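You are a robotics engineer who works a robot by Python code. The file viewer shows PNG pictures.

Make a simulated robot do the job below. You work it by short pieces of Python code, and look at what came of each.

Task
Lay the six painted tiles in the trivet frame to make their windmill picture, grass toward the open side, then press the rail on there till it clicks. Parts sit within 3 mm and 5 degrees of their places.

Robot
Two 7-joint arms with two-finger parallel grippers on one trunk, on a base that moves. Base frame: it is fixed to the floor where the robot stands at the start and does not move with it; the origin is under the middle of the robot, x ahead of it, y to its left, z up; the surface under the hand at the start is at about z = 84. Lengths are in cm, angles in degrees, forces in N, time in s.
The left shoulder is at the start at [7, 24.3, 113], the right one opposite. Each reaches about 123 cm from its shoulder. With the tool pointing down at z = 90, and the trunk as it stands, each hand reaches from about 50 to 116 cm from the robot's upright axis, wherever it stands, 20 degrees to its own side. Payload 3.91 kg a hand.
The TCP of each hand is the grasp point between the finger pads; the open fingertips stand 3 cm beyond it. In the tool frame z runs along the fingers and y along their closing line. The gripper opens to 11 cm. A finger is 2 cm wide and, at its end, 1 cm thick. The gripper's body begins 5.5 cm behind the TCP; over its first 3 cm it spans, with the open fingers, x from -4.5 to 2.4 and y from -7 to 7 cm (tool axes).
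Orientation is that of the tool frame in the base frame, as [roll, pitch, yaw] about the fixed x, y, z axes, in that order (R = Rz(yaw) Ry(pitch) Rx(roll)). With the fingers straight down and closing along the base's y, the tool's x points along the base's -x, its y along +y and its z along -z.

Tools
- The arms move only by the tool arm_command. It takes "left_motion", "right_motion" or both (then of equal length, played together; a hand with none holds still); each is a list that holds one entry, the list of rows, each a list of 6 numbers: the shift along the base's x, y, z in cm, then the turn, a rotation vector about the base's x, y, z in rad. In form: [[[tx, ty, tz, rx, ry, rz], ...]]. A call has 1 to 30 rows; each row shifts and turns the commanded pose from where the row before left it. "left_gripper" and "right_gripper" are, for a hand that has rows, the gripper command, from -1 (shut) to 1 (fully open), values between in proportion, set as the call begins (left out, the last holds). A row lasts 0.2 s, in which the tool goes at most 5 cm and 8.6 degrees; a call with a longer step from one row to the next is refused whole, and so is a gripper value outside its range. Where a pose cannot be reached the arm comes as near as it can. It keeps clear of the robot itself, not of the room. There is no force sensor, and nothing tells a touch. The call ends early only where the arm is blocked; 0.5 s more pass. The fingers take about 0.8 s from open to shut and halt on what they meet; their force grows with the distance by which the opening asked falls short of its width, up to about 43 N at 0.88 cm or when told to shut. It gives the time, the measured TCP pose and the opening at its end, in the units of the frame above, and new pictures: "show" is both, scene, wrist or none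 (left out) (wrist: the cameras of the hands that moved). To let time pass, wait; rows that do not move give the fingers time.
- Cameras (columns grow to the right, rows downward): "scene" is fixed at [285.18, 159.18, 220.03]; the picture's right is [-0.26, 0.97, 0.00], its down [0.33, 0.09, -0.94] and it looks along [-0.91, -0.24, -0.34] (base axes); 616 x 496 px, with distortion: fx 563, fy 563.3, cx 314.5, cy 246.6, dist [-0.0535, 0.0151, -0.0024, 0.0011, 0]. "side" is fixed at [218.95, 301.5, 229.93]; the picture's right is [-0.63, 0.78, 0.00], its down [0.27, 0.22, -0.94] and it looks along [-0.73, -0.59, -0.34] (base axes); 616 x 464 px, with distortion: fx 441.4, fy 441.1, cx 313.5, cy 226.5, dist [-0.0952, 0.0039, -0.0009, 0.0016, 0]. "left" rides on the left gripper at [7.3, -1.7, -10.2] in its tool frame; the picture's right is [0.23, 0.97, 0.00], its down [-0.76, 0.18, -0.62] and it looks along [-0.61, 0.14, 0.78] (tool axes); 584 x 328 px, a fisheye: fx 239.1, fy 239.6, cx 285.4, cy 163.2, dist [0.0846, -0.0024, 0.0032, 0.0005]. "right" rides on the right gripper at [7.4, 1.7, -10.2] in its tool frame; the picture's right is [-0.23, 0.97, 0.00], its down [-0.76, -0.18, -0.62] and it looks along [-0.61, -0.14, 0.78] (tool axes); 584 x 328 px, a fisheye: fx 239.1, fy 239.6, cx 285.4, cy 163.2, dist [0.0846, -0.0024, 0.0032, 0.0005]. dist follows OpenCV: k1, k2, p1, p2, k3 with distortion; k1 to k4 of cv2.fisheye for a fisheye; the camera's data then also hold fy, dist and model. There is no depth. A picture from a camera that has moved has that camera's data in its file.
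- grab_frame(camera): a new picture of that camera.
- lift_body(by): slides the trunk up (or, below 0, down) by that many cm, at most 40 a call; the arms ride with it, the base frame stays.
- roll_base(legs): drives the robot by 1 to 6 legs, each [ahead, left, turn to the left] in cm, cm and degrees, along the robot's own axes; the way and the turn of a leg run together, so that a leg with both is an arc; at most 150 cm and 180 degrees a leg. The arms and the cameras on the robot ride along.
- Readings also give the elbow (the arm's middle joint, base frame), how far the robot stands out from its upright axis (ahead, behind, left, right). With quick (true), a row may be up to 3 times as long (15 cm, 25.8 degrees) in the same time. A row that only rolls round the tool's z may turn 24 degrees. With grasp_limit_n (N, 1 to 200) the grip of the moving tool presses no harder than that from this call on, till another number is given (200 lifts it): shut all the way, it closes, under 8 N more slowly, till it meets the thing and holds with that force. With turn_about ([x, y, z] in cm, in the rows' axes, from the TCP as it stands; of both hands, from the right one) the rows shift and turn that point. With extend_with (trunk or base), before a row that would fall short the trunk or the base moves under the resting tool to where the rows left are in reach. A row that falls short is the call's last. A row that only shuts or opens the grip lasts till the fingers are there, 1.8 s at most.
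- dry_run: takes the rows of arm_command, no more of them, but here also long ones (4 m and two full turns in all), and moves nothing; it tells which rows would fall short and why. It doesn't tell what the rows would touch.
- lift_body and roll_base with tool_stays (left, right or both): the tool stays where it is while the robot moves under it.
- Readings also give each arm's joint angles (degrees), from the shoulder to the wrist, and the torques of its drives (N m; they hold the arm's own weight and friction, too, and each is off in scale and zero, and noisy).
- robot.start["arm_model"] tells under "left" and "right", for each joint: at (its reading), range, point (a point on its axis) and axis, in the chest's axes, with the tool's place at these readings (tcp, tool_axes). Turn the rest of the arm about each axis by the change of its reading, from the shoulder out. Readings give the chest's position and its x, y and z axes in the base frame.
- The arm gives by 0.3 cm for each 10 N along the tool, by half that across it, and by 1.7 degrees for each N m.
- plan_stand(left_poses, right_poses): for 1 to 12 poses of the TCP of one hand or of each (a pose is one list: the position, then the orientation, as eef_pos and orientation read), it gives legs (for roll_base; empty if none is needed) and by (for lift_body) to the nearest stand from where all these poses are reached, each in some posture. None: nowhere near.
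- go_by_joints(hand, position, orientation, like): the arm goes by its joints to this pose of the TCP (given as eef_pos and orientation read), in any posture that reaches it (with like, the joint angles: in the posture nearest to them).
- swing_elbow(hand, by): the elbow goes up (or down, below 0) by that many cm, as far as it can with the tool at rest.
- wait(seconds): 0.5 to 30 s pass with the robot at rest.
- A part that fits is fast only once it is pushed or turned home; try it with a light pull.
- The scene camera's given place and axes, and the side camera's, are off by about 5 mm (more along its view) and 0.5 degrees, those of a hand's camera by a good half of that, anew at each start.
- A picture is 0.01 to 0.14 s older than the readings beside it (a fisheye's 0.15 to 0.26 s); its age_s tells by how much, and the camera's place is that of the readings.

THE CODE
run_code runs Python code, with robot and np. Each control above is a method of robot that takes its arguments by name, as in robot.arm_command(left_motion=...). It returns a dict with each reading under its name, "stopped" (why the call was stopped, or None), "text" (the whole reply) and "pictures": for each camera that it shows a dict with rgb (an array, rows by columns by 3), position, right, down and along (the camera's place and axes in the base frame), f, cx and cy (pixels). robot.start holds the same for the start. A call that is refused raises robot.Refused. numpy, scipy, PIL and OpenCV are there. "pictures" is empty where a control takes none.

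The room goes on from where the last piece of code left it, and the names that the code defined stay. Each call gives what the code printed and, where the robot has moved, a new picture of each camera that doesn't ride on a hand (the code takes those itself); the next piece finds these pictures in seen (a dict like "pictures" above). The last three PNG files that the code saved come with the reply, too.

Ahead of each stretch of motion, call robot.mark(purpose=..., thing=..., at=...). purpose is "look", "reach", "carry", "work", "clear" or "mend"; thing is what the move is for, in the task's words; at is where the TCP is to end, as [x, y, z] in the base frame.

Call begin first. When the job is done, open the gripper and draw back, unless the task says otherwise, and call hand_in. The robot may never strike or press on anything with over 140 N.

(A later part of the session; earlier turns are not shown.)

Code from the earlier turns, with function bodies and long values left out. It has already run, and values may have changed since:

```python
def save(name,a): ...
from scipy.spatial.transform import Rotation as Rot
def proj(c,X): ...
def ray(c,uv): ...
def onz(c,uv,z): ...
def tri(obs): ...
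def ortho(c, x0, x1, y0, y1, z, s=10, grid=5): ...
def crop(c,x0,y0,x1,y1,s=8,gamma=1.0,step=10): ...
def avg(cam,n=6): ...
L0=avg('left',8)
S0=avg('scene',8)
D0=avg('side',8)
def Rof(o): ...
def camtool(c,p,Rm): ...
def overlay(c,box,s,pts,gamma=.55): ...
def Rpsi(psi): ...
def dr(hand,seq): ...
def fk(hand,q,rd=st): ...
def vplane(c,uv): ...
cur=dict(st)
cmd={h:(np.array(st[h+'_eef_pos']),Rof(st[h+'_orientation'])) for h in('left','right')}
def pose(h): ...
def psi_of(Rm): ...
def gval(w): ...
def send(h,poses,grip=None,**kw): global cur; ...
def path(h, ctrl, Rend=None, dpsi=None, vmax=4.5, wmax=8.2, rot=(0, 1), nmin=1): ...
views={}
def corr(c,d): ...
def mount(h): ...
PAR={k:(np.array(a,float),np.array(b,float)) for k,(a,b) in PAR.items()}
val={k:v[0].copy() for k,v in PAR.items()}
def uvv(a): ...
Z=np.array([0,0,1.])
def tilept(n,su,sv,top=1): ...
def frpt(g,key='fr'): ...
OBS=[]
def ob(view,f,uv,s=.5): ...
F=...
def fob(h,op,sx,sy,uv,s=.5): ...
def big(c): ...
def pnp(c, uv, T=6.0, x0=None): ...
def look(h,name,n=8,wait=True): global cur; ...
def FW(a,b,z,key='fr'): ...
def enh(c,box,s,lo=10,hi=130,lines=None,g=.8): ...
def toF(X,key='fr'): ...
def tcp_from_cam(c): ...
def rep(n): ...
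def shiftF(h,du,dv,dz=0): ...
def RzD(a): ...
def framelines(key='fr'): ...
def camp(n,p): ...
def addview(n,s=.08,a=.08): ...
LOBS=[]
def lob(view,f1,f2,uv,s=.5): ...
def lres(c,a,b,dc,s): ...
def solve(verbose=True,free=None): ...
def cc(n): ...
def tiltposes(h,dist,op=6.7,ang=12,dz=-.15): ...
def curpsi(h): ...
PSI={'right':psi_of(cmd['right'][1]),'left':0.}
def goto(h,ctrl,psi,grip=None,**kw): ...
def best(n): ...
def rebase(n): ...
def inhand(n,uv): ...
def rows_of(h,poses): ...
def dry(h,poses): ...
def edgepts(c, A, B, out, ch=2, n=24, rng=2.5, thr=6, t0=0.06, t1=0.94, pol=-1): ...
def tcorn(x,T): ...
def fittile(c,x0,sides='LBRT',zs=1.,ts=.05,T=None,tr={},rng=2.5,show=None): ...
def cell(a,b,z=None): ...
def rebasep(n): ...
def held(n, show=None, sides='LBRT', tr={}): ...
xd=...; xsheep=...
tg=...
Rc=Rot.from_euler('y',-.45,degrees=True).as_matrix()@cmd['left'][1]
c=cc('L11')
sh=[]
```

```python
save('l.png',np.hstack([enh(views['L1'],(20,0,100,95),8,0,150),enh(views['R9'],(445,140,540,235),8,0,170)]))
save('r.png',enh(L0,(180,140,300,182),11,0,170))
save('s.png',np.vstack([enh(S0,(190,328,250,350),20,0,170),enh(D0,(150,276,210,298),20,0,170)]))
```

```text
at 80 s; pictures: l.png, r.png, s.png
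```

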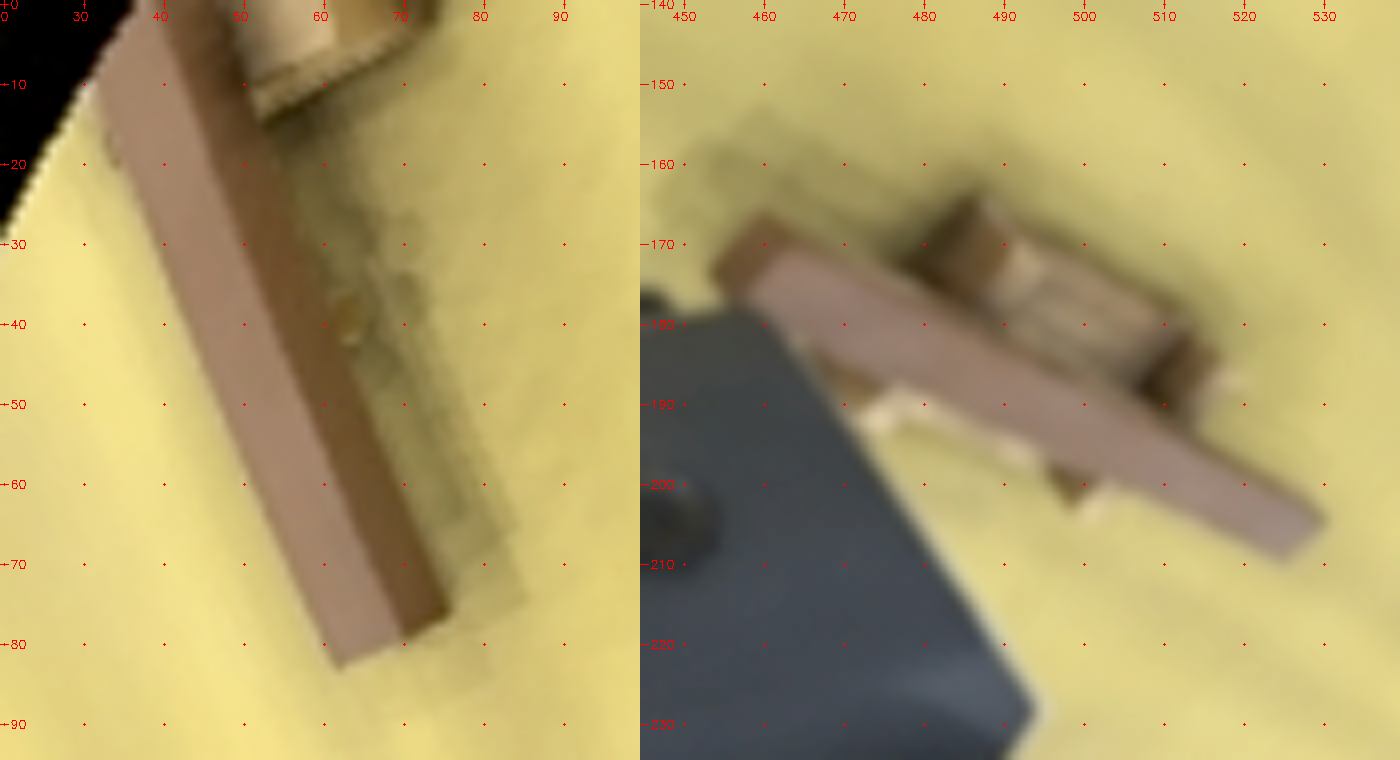

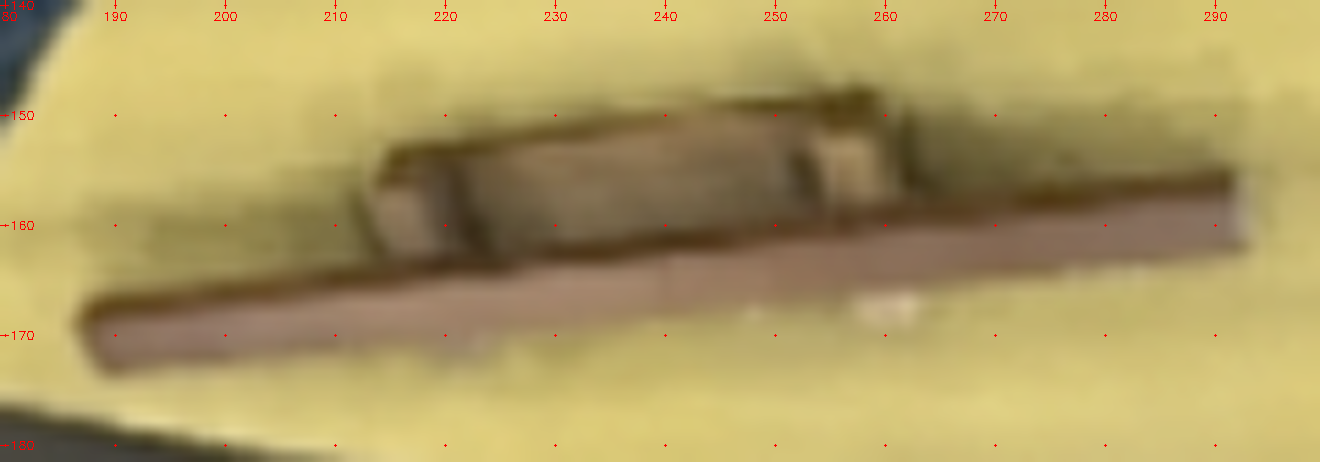

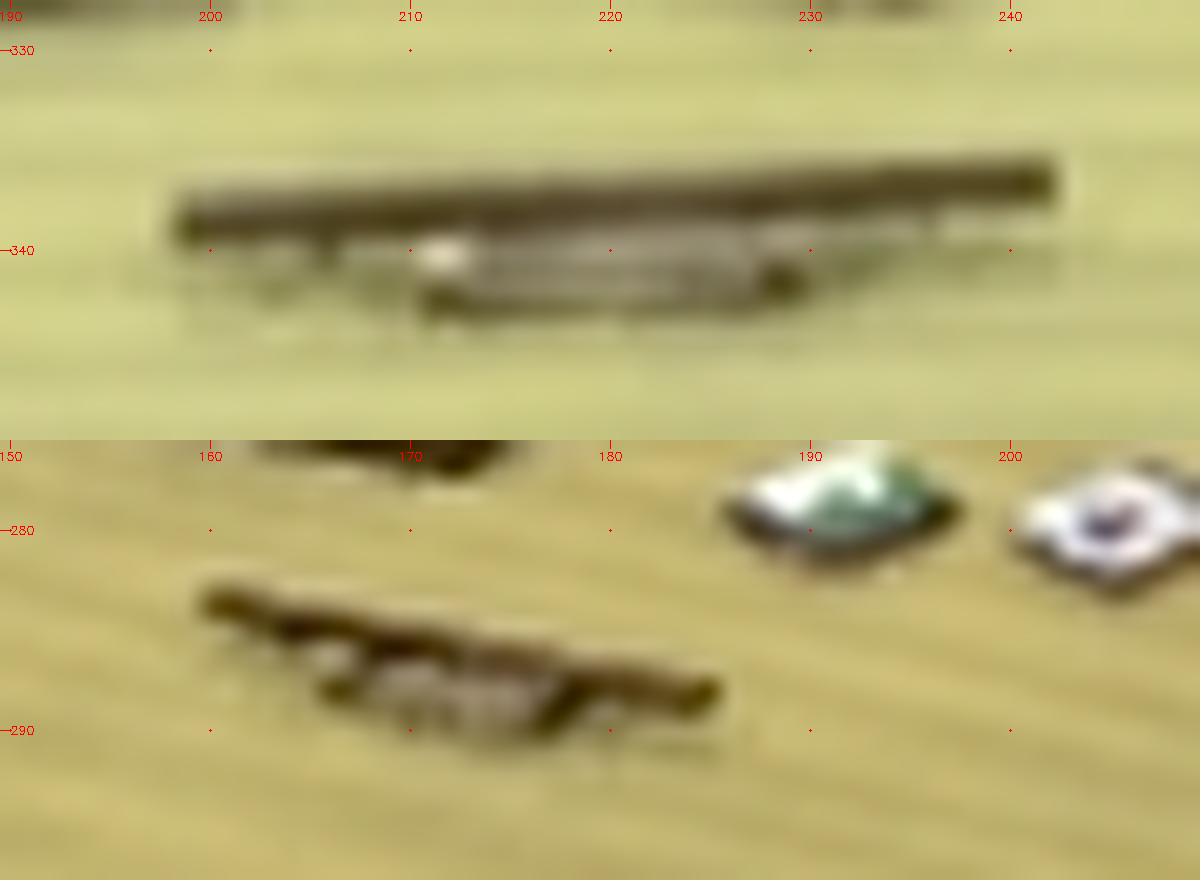

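```python
PAR['rail']=(np.array([69.8,53.4,21.,86.6]),np.array([5,5,10,2.]));PAR['rd']=(np.array([21.,1.3,.9]),np.array([1,.5,.5]))
val['rail']=PAR['rail'][0].copy();val['rd']=PAR['rd'][0].copy()
def rpt(su,sv,bot=0,key='rail'):
    def f(p):
        u,v=uvv(p[key][2]);L_,w,h=p['rd'];return np.r_[p[key][:2],p[key][3]-bot*h]+su*w/2*u+sv*L_/2*v
    return f
addview('R9')
for n,k,uv,s in [('L0',(-1,-1),(187.5,168.3),.7),('L0',(1,-1),(189,173.8),.6),('L0',(-1,1),(292,157),.7),('L0',(1,1),(292.7,162.3),.6),('L0',(-1,1,1),(291.3,155),.8),
  ('L1',(1,1),(62,83.3),.5),('L1',(-1,1),(70,79.5),.5),('L1',(-1,1,1),(76,76),.5),
  ('R9',(-1,-1),(464,170.5),.7),('R9',(1,-1),(457.7,178.3),.7),('R9',(-1,-1,1),(460,165.7),.7),('R9',(1,-1,1),(453,173.3),.7),('R9',(-1,1),(530.5,204.7),.7),('R9',(1,1),(525,210),.7),
  ('R0',(1,-1),(474.5,121),.9),('R0',(1,1),(546.5,81),.9)]: ob(n,rpt(*k),uv,s)
solve(1,['rail','rd','vR9','vL1','vL0','vR0'])
u,v=uvv(val['rail'][2]);ctr=np.r_[val['rail'][:2],val['rail'][3]]
for d in(.9,1.3,1.7,2.1): print(d,proj(cc('L1'),ctr+7*v-d*Z))
```

```text
rail [69.91 53.54 20.63 86.38] +- [0.07 0.05 0.2  0.08]
rd [20.74  1.19  0.84] +- [0.08 0.05 0.06]
rms 0.7872494969801022
  big 75 left [199.   92.7] [-2.67 -1.1 ]
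  big 87 left [215.2  95.2] [-3.09 -0.75]
  big 90 left [347.5 148.3] [-3.   -0.27]
0.9 [57.53 41.98]
1.3 [60.75 40.81]
1.7 [63.9  39.68]
2.1 [66.98 38.6 ]
at 80 s; pictures: none, as the robot has not moved
```

```python
s=val['rail'];u,v=uvv(val['fr'][2])
tg=np.r_[s[:2],94.];psi=s[2]-90
ps=path('left',[cmd['left'][0]-1.0*u+8*Z,tg+4*Z,tg],Rpsi(psi),psi-PSI['left'],rot=(.15,.8))
d=dry('left',ps);print(len(ps),d)
if 'every row' in d:
    robot.mark(purpose='reach',thing='rail',at=[float(s[0]),float(s[1]),88.8])
    r=send('left',ps,gval(6.7));PSI['left']=psi;print(r['left_joint angles'],r['left_elbow'])
    c=look('left','L12');rep('L12')
    def raillines(key='rail'): return [[rpt(*k,key=key)(val) for k in[(1,1,0),(1,-1,0),(-1,-1,0),(-1,1,0),(1,1,0)]]]
    save('l.png',enh(cc('L12'),(0,0,584,240),2,0,230,raillines(),1));save('s.png',enh(cc('L12'),(200,0,400,210),5,0,200))
    c=look('right','R16',wait=False);sh=[]
    xd=fittile(cc('R16'),xd,rng=4,show=sh,zs=.2);print(xd)
```

```text
9 every row is in reach
left t 82.0 rows 9 pos [69.99 53.53 94.09] ori [-179.4, 0.1, 110.6] psi -69.40 open 6.75 err [ 0.08 -0.01  0.09] [-0.3   0.53 -0.03]  
[-42.1, 114.3, 30.4, 106.0, 103.9, -71.8, -40.9] [25.49, 72.77, 128.57]
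L12 tcp [70.01 53.49 94.1 ] [-179.5, 0.0, 110.6] cam in tool [ 7.23 -1.81 -9.95] [-0.6055, 0.1453, 0.7825]
L12 tcp(cam) [69.97 53.41 93.9 ] -cmd [ 0.06 -0.13 -0.1 ] [-0.07  0.39  0.16]
R16 tcp [63.54 -4.95 92.36] [179.9, 0.1, -122.5] cam in tool [  7.18   1.82 -10.49] [-0.606, -0.1421, 0.7827]
tile u,v,z [-10.68 -31.44  85.19] yaw 126.29 tilt [0.01 0.01] {'L': 18, 'B': 24, 'R': 9, 'T': 24} med px 0.10
[ 63.47  -4.83  85.19   0.01   0.01 146.9 ]
at 83 s; pictures: scene, side, l.png, s.png
```

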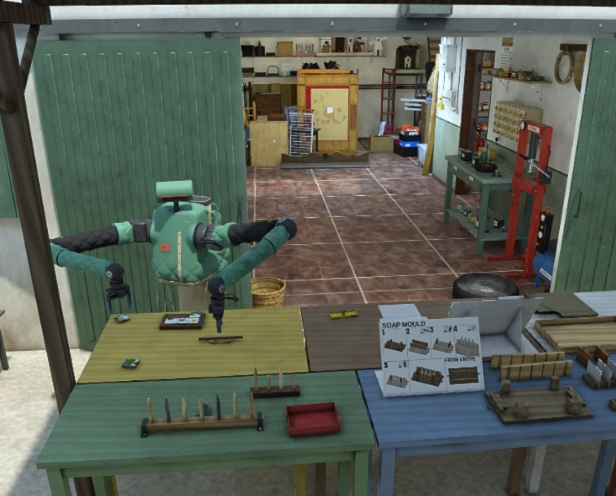

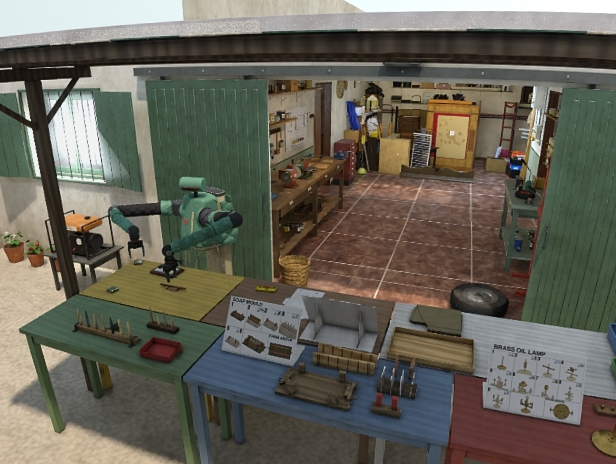

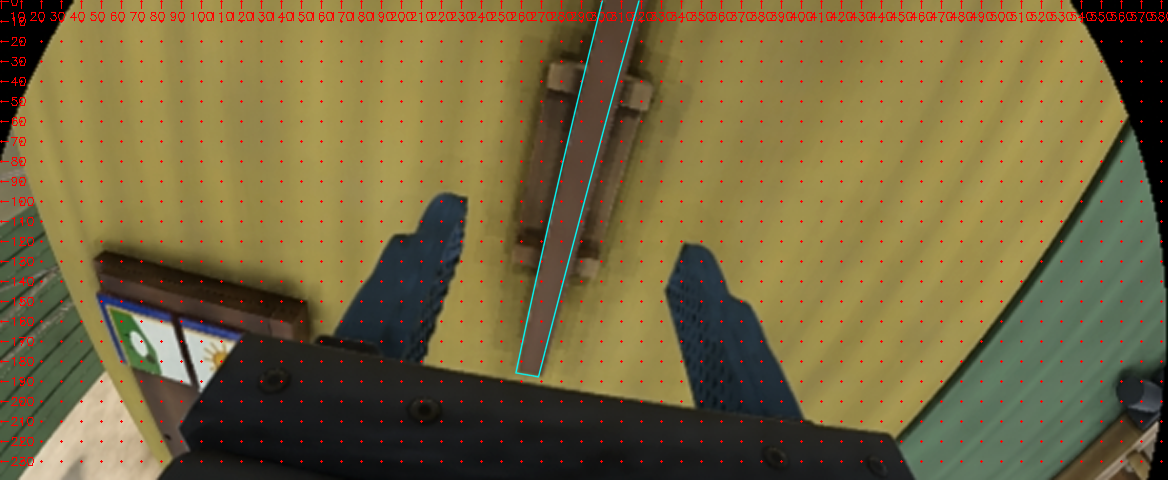

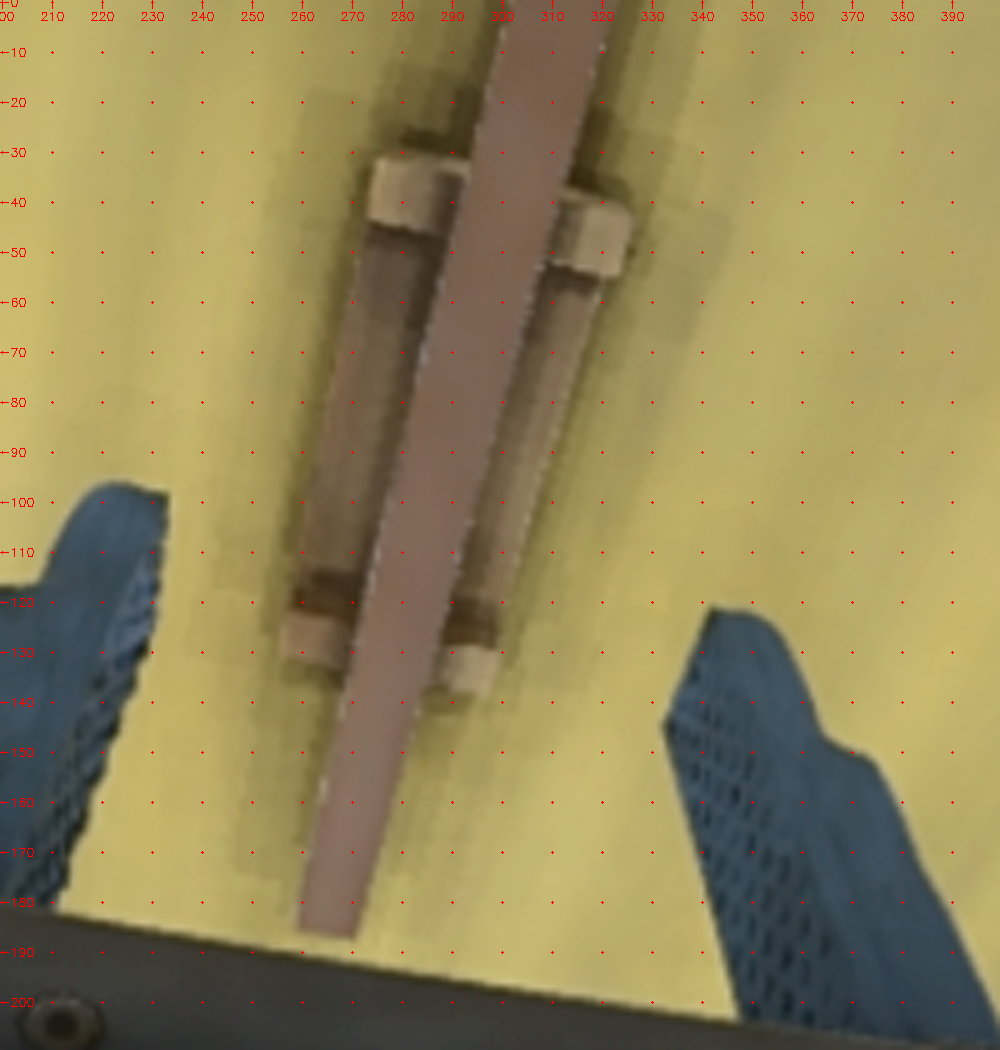

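```python
c=cc('L12')
def tl(a,b): Cn=tcorn(cell(a,b),6.0);return list(Cn)+[Cn[0]]
save('l.png',enh(c,(35,115,165,235),9,0,170));save('r.png',enh(c,(35,115,165,235),9,0,170,framelines()+[tl(-9.05,6.08),tl(-3.03,6.08)]))
S1=avg('scene',6);save('s.png',np.hstack([enh(S1,(150,303,215,338),10,0,220),enh(cc('R16'),(440,140,540,245),4,0,200)[:350]]))
```

```text
at 83 s; pictures: l.png, r.png, s.png
```

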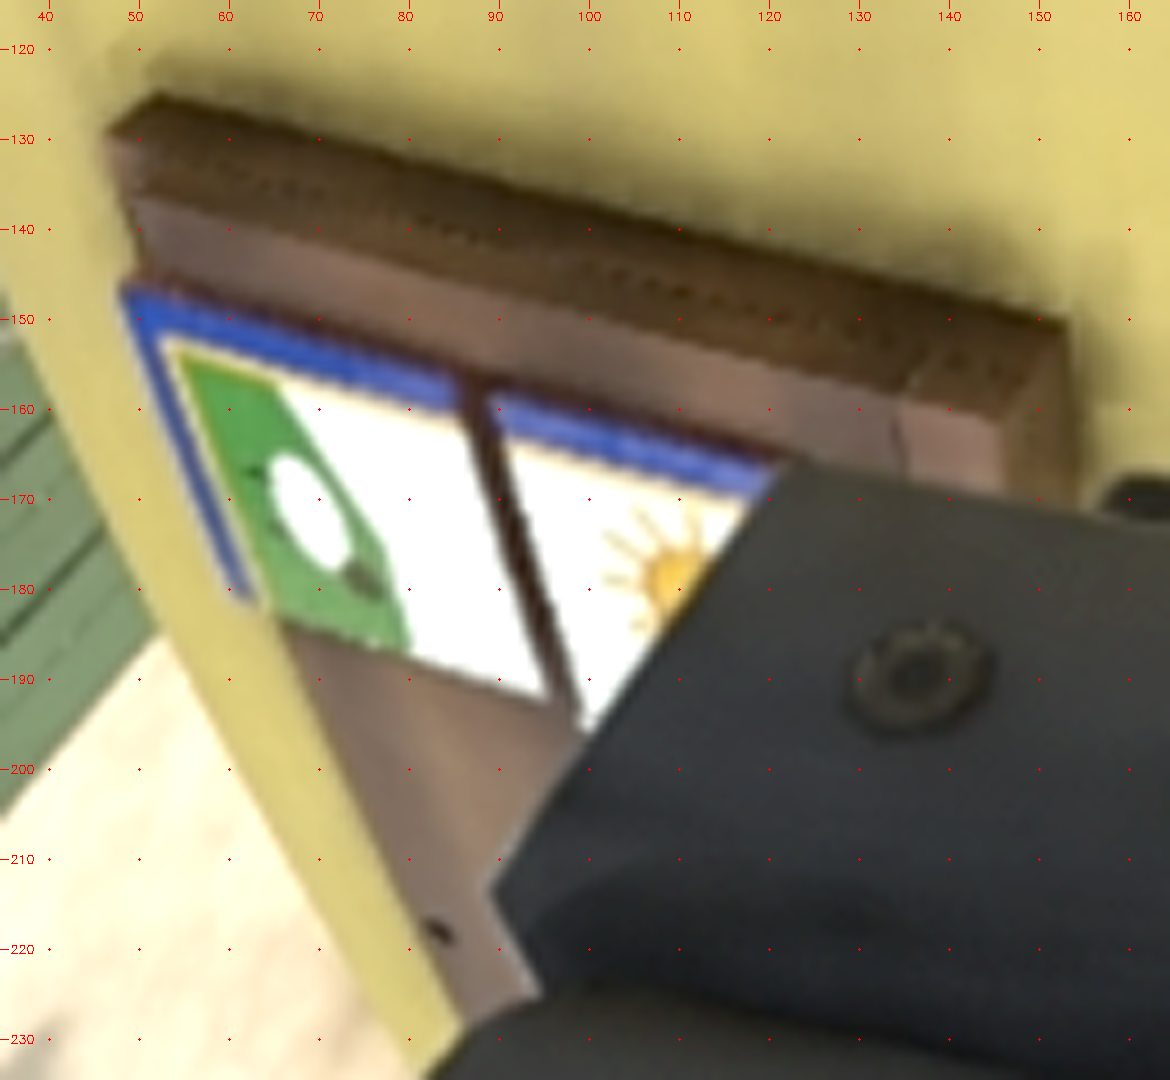

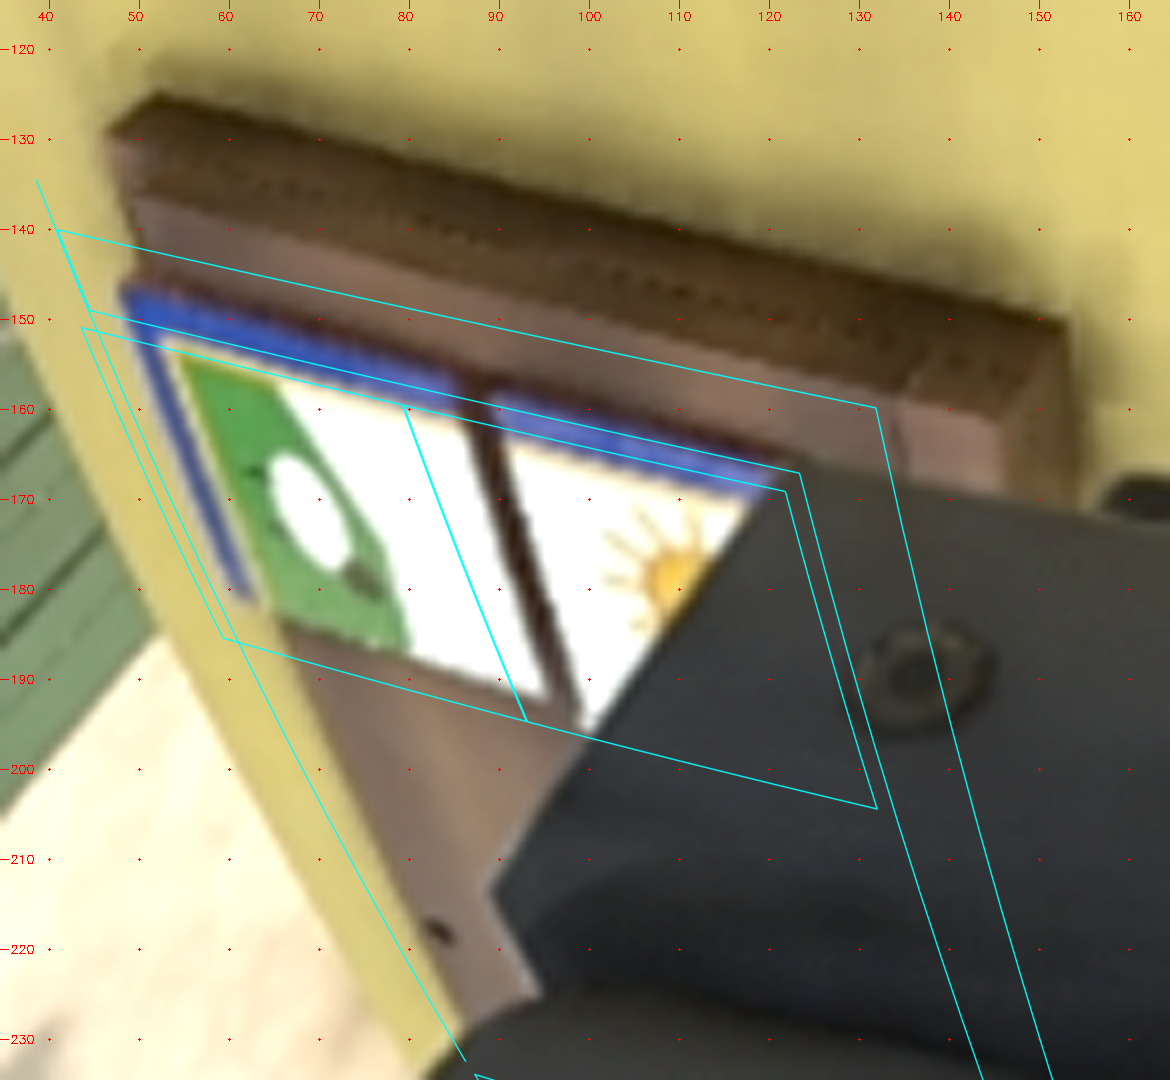

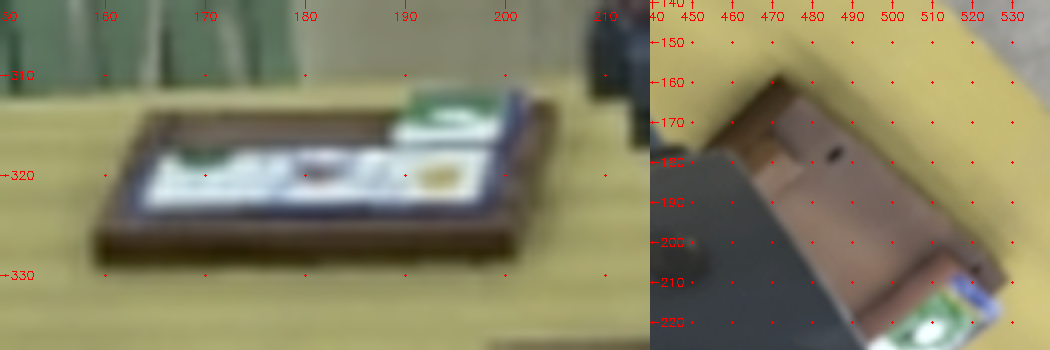

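```python
print('lift-off rows (u,v,z):',[(toF(p[0])-toF(views['L11']['cmd'][0])).round(2).tolist() for p in ps[:3]])
save('r.png',enh(views['R16'],(450,150,540,235),12,0,200))
PAR['fr2']=(val['fr'].copy(),np.array([5,5,20.]));val['fr2']=val['fr'].copy()
addview('L12');addview('R16')
for k,uv,s in [('FL',(46,129.3),.7),('FLb',(52.3,124.7),.7),('ELo',(48.5,135.7),.8),('BLo',(145.7,161),.7),('BLob',(153.3,150.2),.7),('holeR',(83.3,218),.4)]: ob('L12',frpt(F[k],'fr2'),uv,s)
for k,uv,s in [('holeR',(485.5,177.8),.5),('holeL',(521,207),.7)]: ob('R16',frpt(F[k],'fr2'),uv,s)
for k,uv,s in [((-1,-1),(259,185.7),.5),((1,-1),(270.8,187.3),.5)]: ob('L12',rpt(*k),uv,s)
lob('L12',rpt(-1,-1),rpt(-1,1),[(300,3),(284.5,70),(273,120)],.5);lob('L12',rpt(1,-1),rpt(1,1),[(321,3),(302.7,70),(289.3,120)],.5)
solve(2,['fr2','vL12','vR16','rail','rd'])
print('old',val['fr'],'moved',toF(np.r_[val['fr2'][:2],0]))
c=cc('L12');print('sheep corners',toF(onz(c,[(48,146.3),(85,156.3),(96,192.5),(61,181.5)],86.33),'fr2'),'sun',toF(onz(c,[(88.7,157.7),(99,195)],86.33),'fr2'))
save('l.png',enh(c,(35,115,165,235),9,0,170,framelines('fr2')))
```

```text
lift-off rows (u,v,z): [[0.58, 0.5, 2.39], [3.59, 2.36, 4.75], [7.12, 4.44, 6.02]]
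fr2 [63.13 28.81 17.04] +- [0.06 0.1  0.2 ]
vL12 [-0.12  0.02 -0.05 -0.02 -0.08 -0.02] +- [0.05 0.05 0.07 0.07 0.08 0.07]
vR16 [ 0.01 -0.01 -0.01  0.    0.   -0.  ] +- [0.07 0.06 0.07 0.08 0.07 0.08]
rail [69.93 53.54 20.73 86.38] +- [0.03 0.03 0.12 0.04]
rd [20.74  1.29  0.81] +- [0.06 0.03 0.06]
rms 0.7761076207215425
  big 85 left [199.   92.7] [-2.52 -1.25]
  big 97 left [215.2  95.2] [-2.91 -0.89]
  big 100 left [347.5 148.3] [-2.84 -0.33]
old [62.39 28.36 20.61] moved [0.85 0.16 0.  ]
sheep corners [[-12.52   8.99  86.33]
 [ -6.61   9.13  86.33]
 [ -6.65   2.98  86.33]
 [-12.63   2.94  86.33]] sun [[-6.09  9.07 86.33]
 [-6.27  2.63 86.33]]
at 83 s; pictures: r.png, l.png
```

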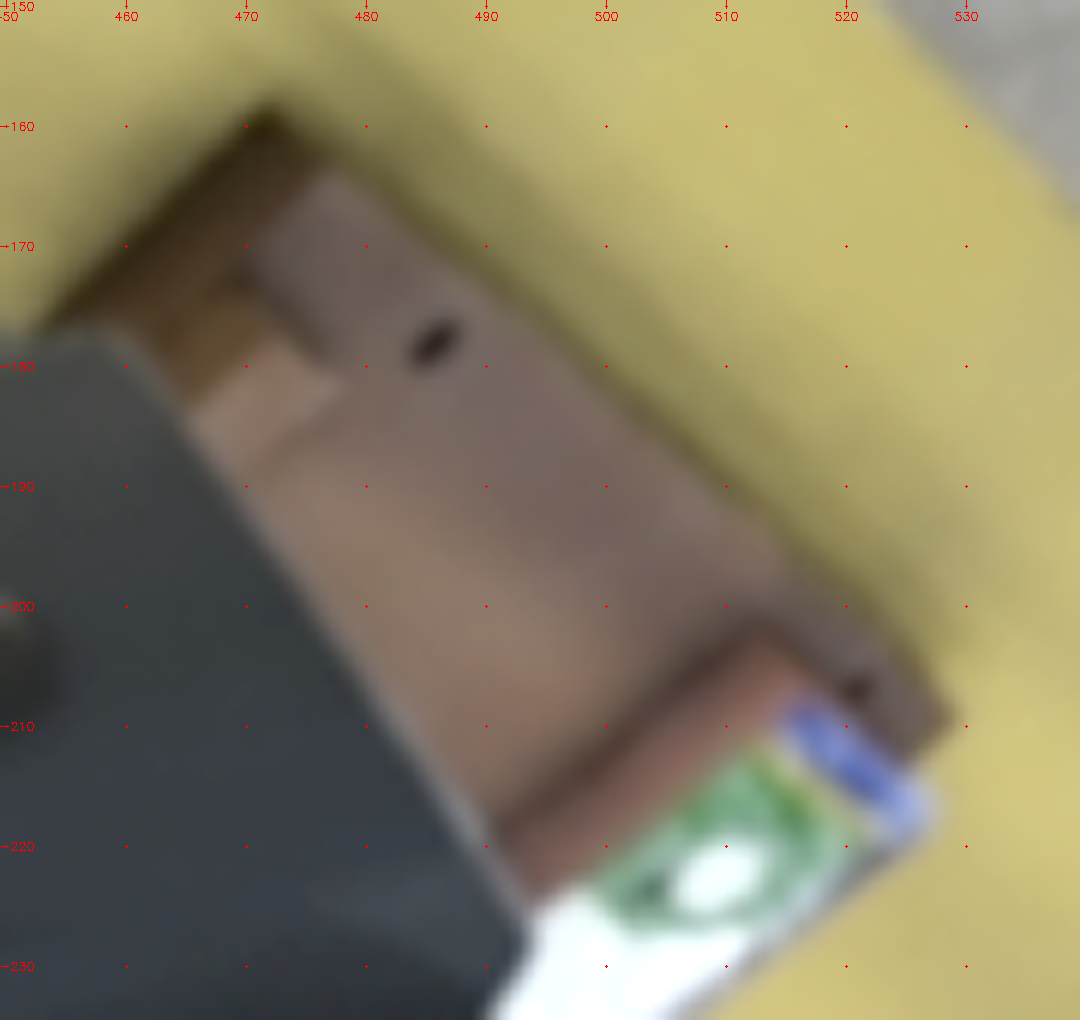

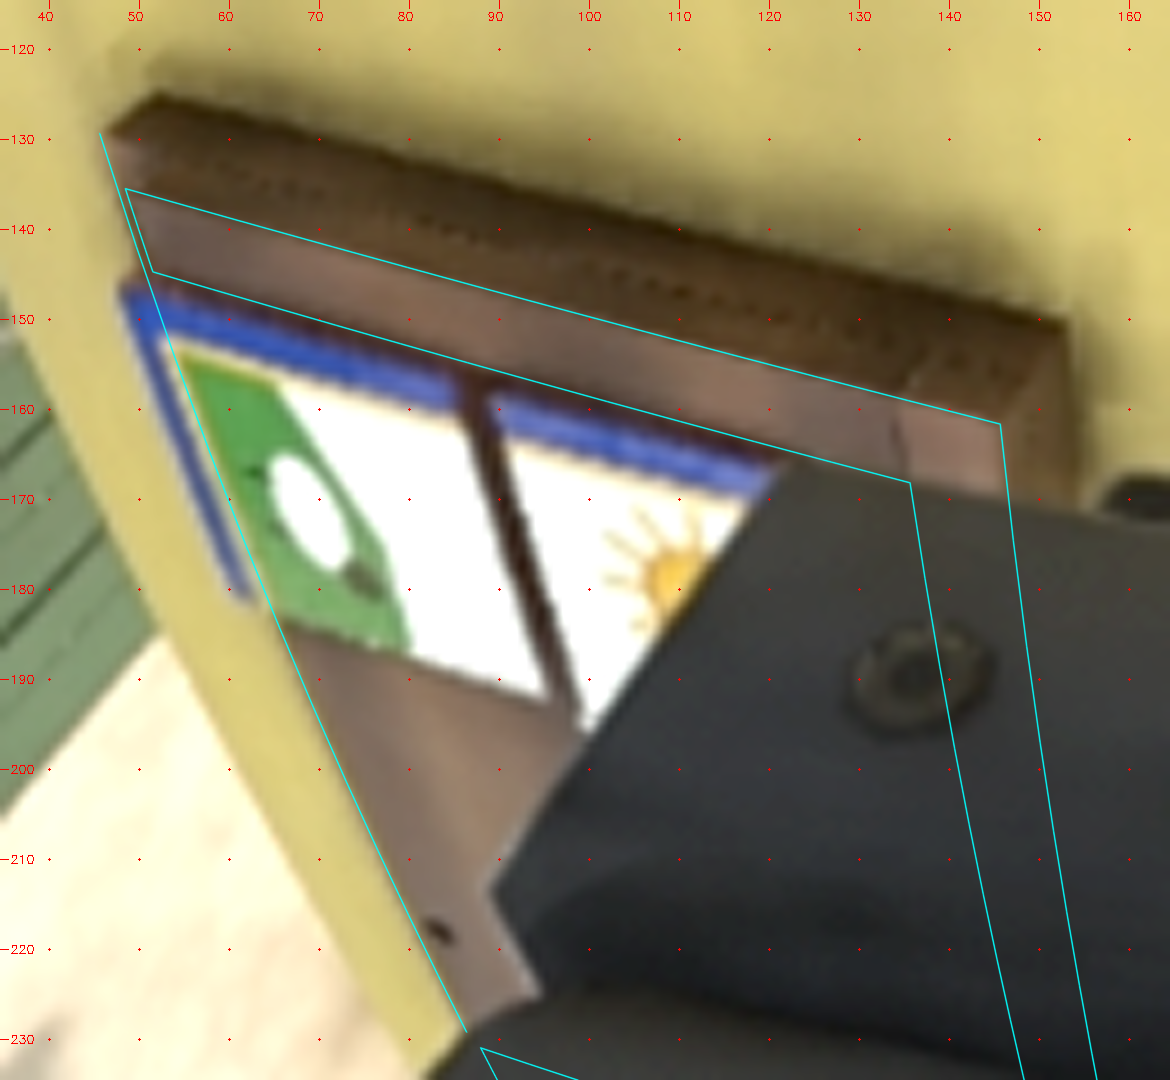

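```python
OLD=(list(OBS),list(LOBS),val['fr'].copy());OBS.clear();LOBS.clear()
val['fr']=val['fr2'].copy();PAR['fr']=(val['fr'].copy(),np.array([5,5,20.]))
rebasep('R16')
tg=np.r_[xd[:2],87.4]
robot.mark(purpose='reach',thing='door tile',at=list(map(float,tg)))
r=goto('right',[tg+3*Z,tg],xd[5]-90,vmax=2.0,rot=(0,.6))
r=send('right',[cmd['right']],-1,grasp_limit_n=20)
c=look('right','R17',wait=False);rep('R17')
sh=[];x=held('R17',sh)
if 5.8<cur['right_opening']<6.1:
    psi=val['fr'][2]-90;tg=FW(-10.95,-.35,90.4)
    ps=path('right',[cmd['right'][0]+8*Z,tg+6*Z,tg],Rpsi(psi),psi-PSI['right'],rot=(.08,.92))
    d=dry('right',ps);print(len(ps),d)
    if 'every row' in d:
        robot.mark(purpose='carry',thing='door tile',at=list(map(float,FW(-10.8,0.05,88.55))))
        r=send('right',ps);PSI['right']=psi
        c=look('right','R18');rep('R18');sh=[];c=cc('R18')
        xh=held('R18',sh);xs=fittile(c,cell(-9.55,6.0),'BRT',rng=5,show=sh)
        save('r.png',enh(c,(180,0,480,210),4,10,200,sh+framelines()));save('s.png',enh(c,(180,0,480,210),4,0,160))
```

```text
rebase [0.1  0.28 0.1 ]
right t 84.0 rows 5 pos [63.58 -4.96 87.35] ori [179.9, -0.2, -123.0] psi 57.00 open 9.04 err [ 0.11 -0.13 -0.05] [-0.11  0.19  0.1 ]  
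right t 86.5 rows 1 pos [63.57 -4.95 87.3 ] ori [179.9, 0.1, -123.0] psi 57.00 open 5.96 err [ 0.1  -0.12 -0.1 ] [0.14 0.03 0.1 ]  
R17 tcp [63.57 -4.95 87.3 ] [179.9, 0.1, -123.0] cam in tool [  7.31   1.72 -10.46] [-0.6063, -0.1396, 0.783]
R17 tcp(cam) [63.56 -4.9  87.5 ] -cmd [ 0.09 -0.08  0.1 ] [0.16 0.14 0.14]
tile u,v,z [ -9.56 -32.41  85.14] yaw 129.86 tilt [-0.02  0.93] {'L': 12, 'B': 14, 'R': 9, 'T': 22} med px 0.11
tile u,v,z [ -9.55 -32.41  85.14] yaw 129.85 tilt [-0.14  1.28] {'L': 12, 'B': 14, 'R': 9, 'T': 22} med px 0.11
   in hand [0.09 0.01 2.36] yaw -0.14
19 every row is in reach
right t 90.6 rows 19 pos [52.7  24.9  90.42] ori [-179.9, -0.1, 107.0] psi -73.00 open 5.96 err [-0.06 -0.37  0.02] [ 0.07  0.12 -0.04]  
R18 tcp [52.71 24.88 90.47] [-180.0, -0.1, 107.1] cam in tool [  7.44   1.71 -10.36] [-0.6087, -0.1425, 0.7804]
R18 tcp(cam) [52.68 24.94 90.6 ] -cmd [-0.08 -0.33  0.2 ] [-0.07  0.11  0.13]
tile u,v,z [-11.14  -0.52  88.33] yaw -0.04 tilt [0.36 1.04] {'L': 12, 'B': 18, 'R': 17, 'T': 23} med px 0.21
tile u,v,z [-11.14  -0.52  88.33] yaw -0.03 tilt [0.38 1.09] {'L': 12, 'B': 18, 'R': 17, 'T': 23} med px 0.20
   in hand [ 0.13 -0.    2.27] yaw -0.16
tile u,v,z [-9.76  5.97 86.37] yaw -0.07 tilt [ 0. -0.] {'B': 17, 'R': 13, 'T': 11} med px 0.09
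at 91 s; pictures: scene, side, r.png, s.png
```

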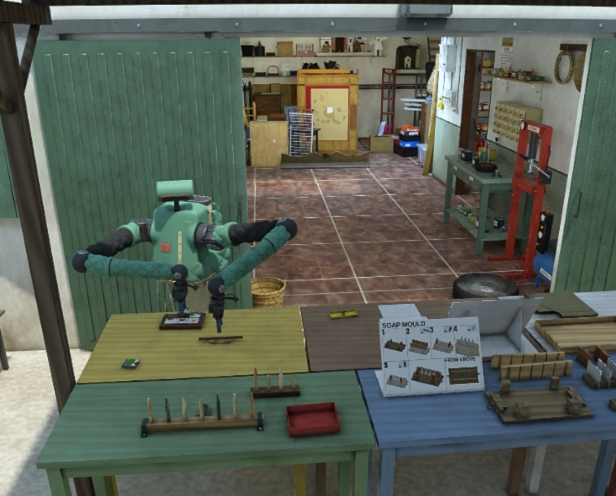

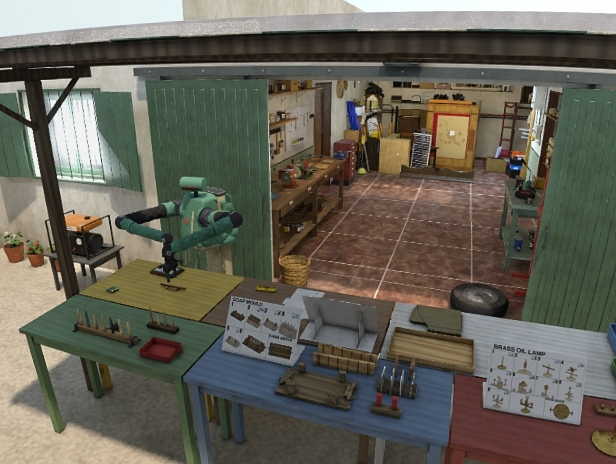

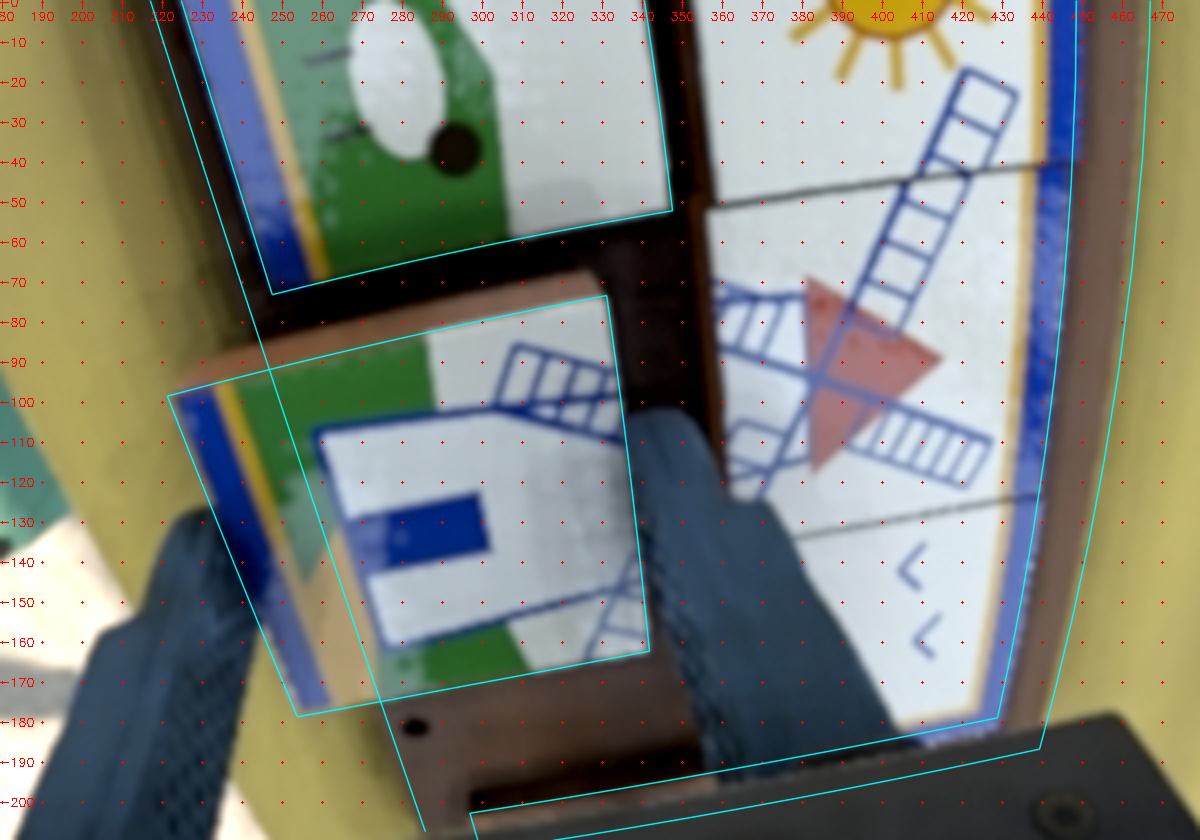

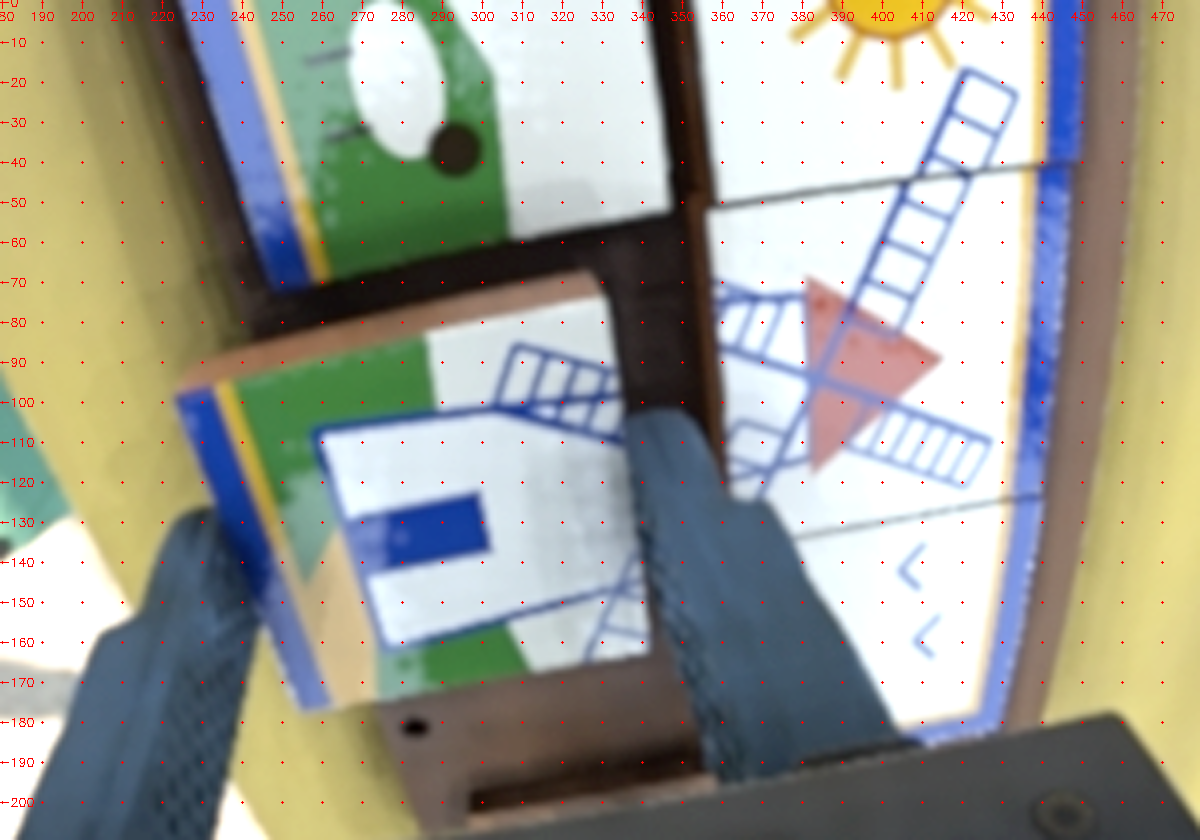

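```python
c=cc('R18');xsl=fittile(c,cell(-3.15,0.0),'LBRT',rng=4,tr={'B':(.03,.7),'R':(.3,.95)})
Rc=cmd['right'][1]
r=send('right',[(shiftF('right',a,b,z),Rc) for a,b,z in[(.08,.18,-.3),(.12,.28,-.9),(.12,.3,-1.45),(.12,.45,-1.62),(.12,.47,-1.72)]])
c=look('right','R19');rep('R19');sh=[];c=cc('R19')
xh=held('R19',sh);xs=fittile(c,cell(-9.7,6.0),'BT',rng=5,show=sh,zs=.3);xsl=fittile(c,cell(-3.15,0.0),'LBRT',rng=4,tr={'B':(.03,.5),'R':(.3,.95)},show=sh)
save('r.png',enh(c,(180,0,480,210),4,10,200,sh+framelines()));save('s.png',enh(c,(200,20,440,200),5,0,190))
```

```text
tile u,v,z [-3.1  -0.24 86.09] yaw 1.03 tilt [ 1.31 -1.85] {'L': 24, 'B': 24, 'R': 24, 'T': 24} med px 0.10
right t 92.3 rows 5 pos [52.76 25.58 88.69] ori [-180.0, -0.1, 107.1] psi -72.90 open 5.96 err [ 0.02 -0.18  0.01] [0.1  0.03 0.06]  
R19 tcp [52.76 25.58 88.7 ] [-180.0, -0.1, 107.1] cam in tool [  7.39   1.63 -10.35] [-0.607, -0.1407, 0.7821]
R19 tcp(cam) [52.69 25.59 88.8 ] -cmd [-0.05 -0.16  0.12] [0.09 0.05 0.16]
tile u,v,z [-10.93   0.06  86.46] yaw -0.17 tilt [0.55 0.98] {'L': 19, 'B': 18, 'R': 18, 'T': 24} med px 0.20
tile u,v,z [-10.93   0.06  86.46] yaw -0.18 tilt [0.56 1.04] {'L': 19, 'B': 18, 'R': 18, 'T': 24} med px 0.20
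   in hand [ 0.08 -0.    2.34] yaw -0.34
tile u,v,z [-9.77  6.   86.39] yaw 0.24 tilt [0. 0.] {'B': 20, 'T': 14} med px 0.09
tile u,v,z [-3.09 -0.1  86.15] yaw 1.08 tilt [ 0.91 -1.68] {'L': 24, 'B': 24, 'R': 24, 'T': 24} med px 0.10
at 93 s; pictures: scene, side, r.png, s.png
```

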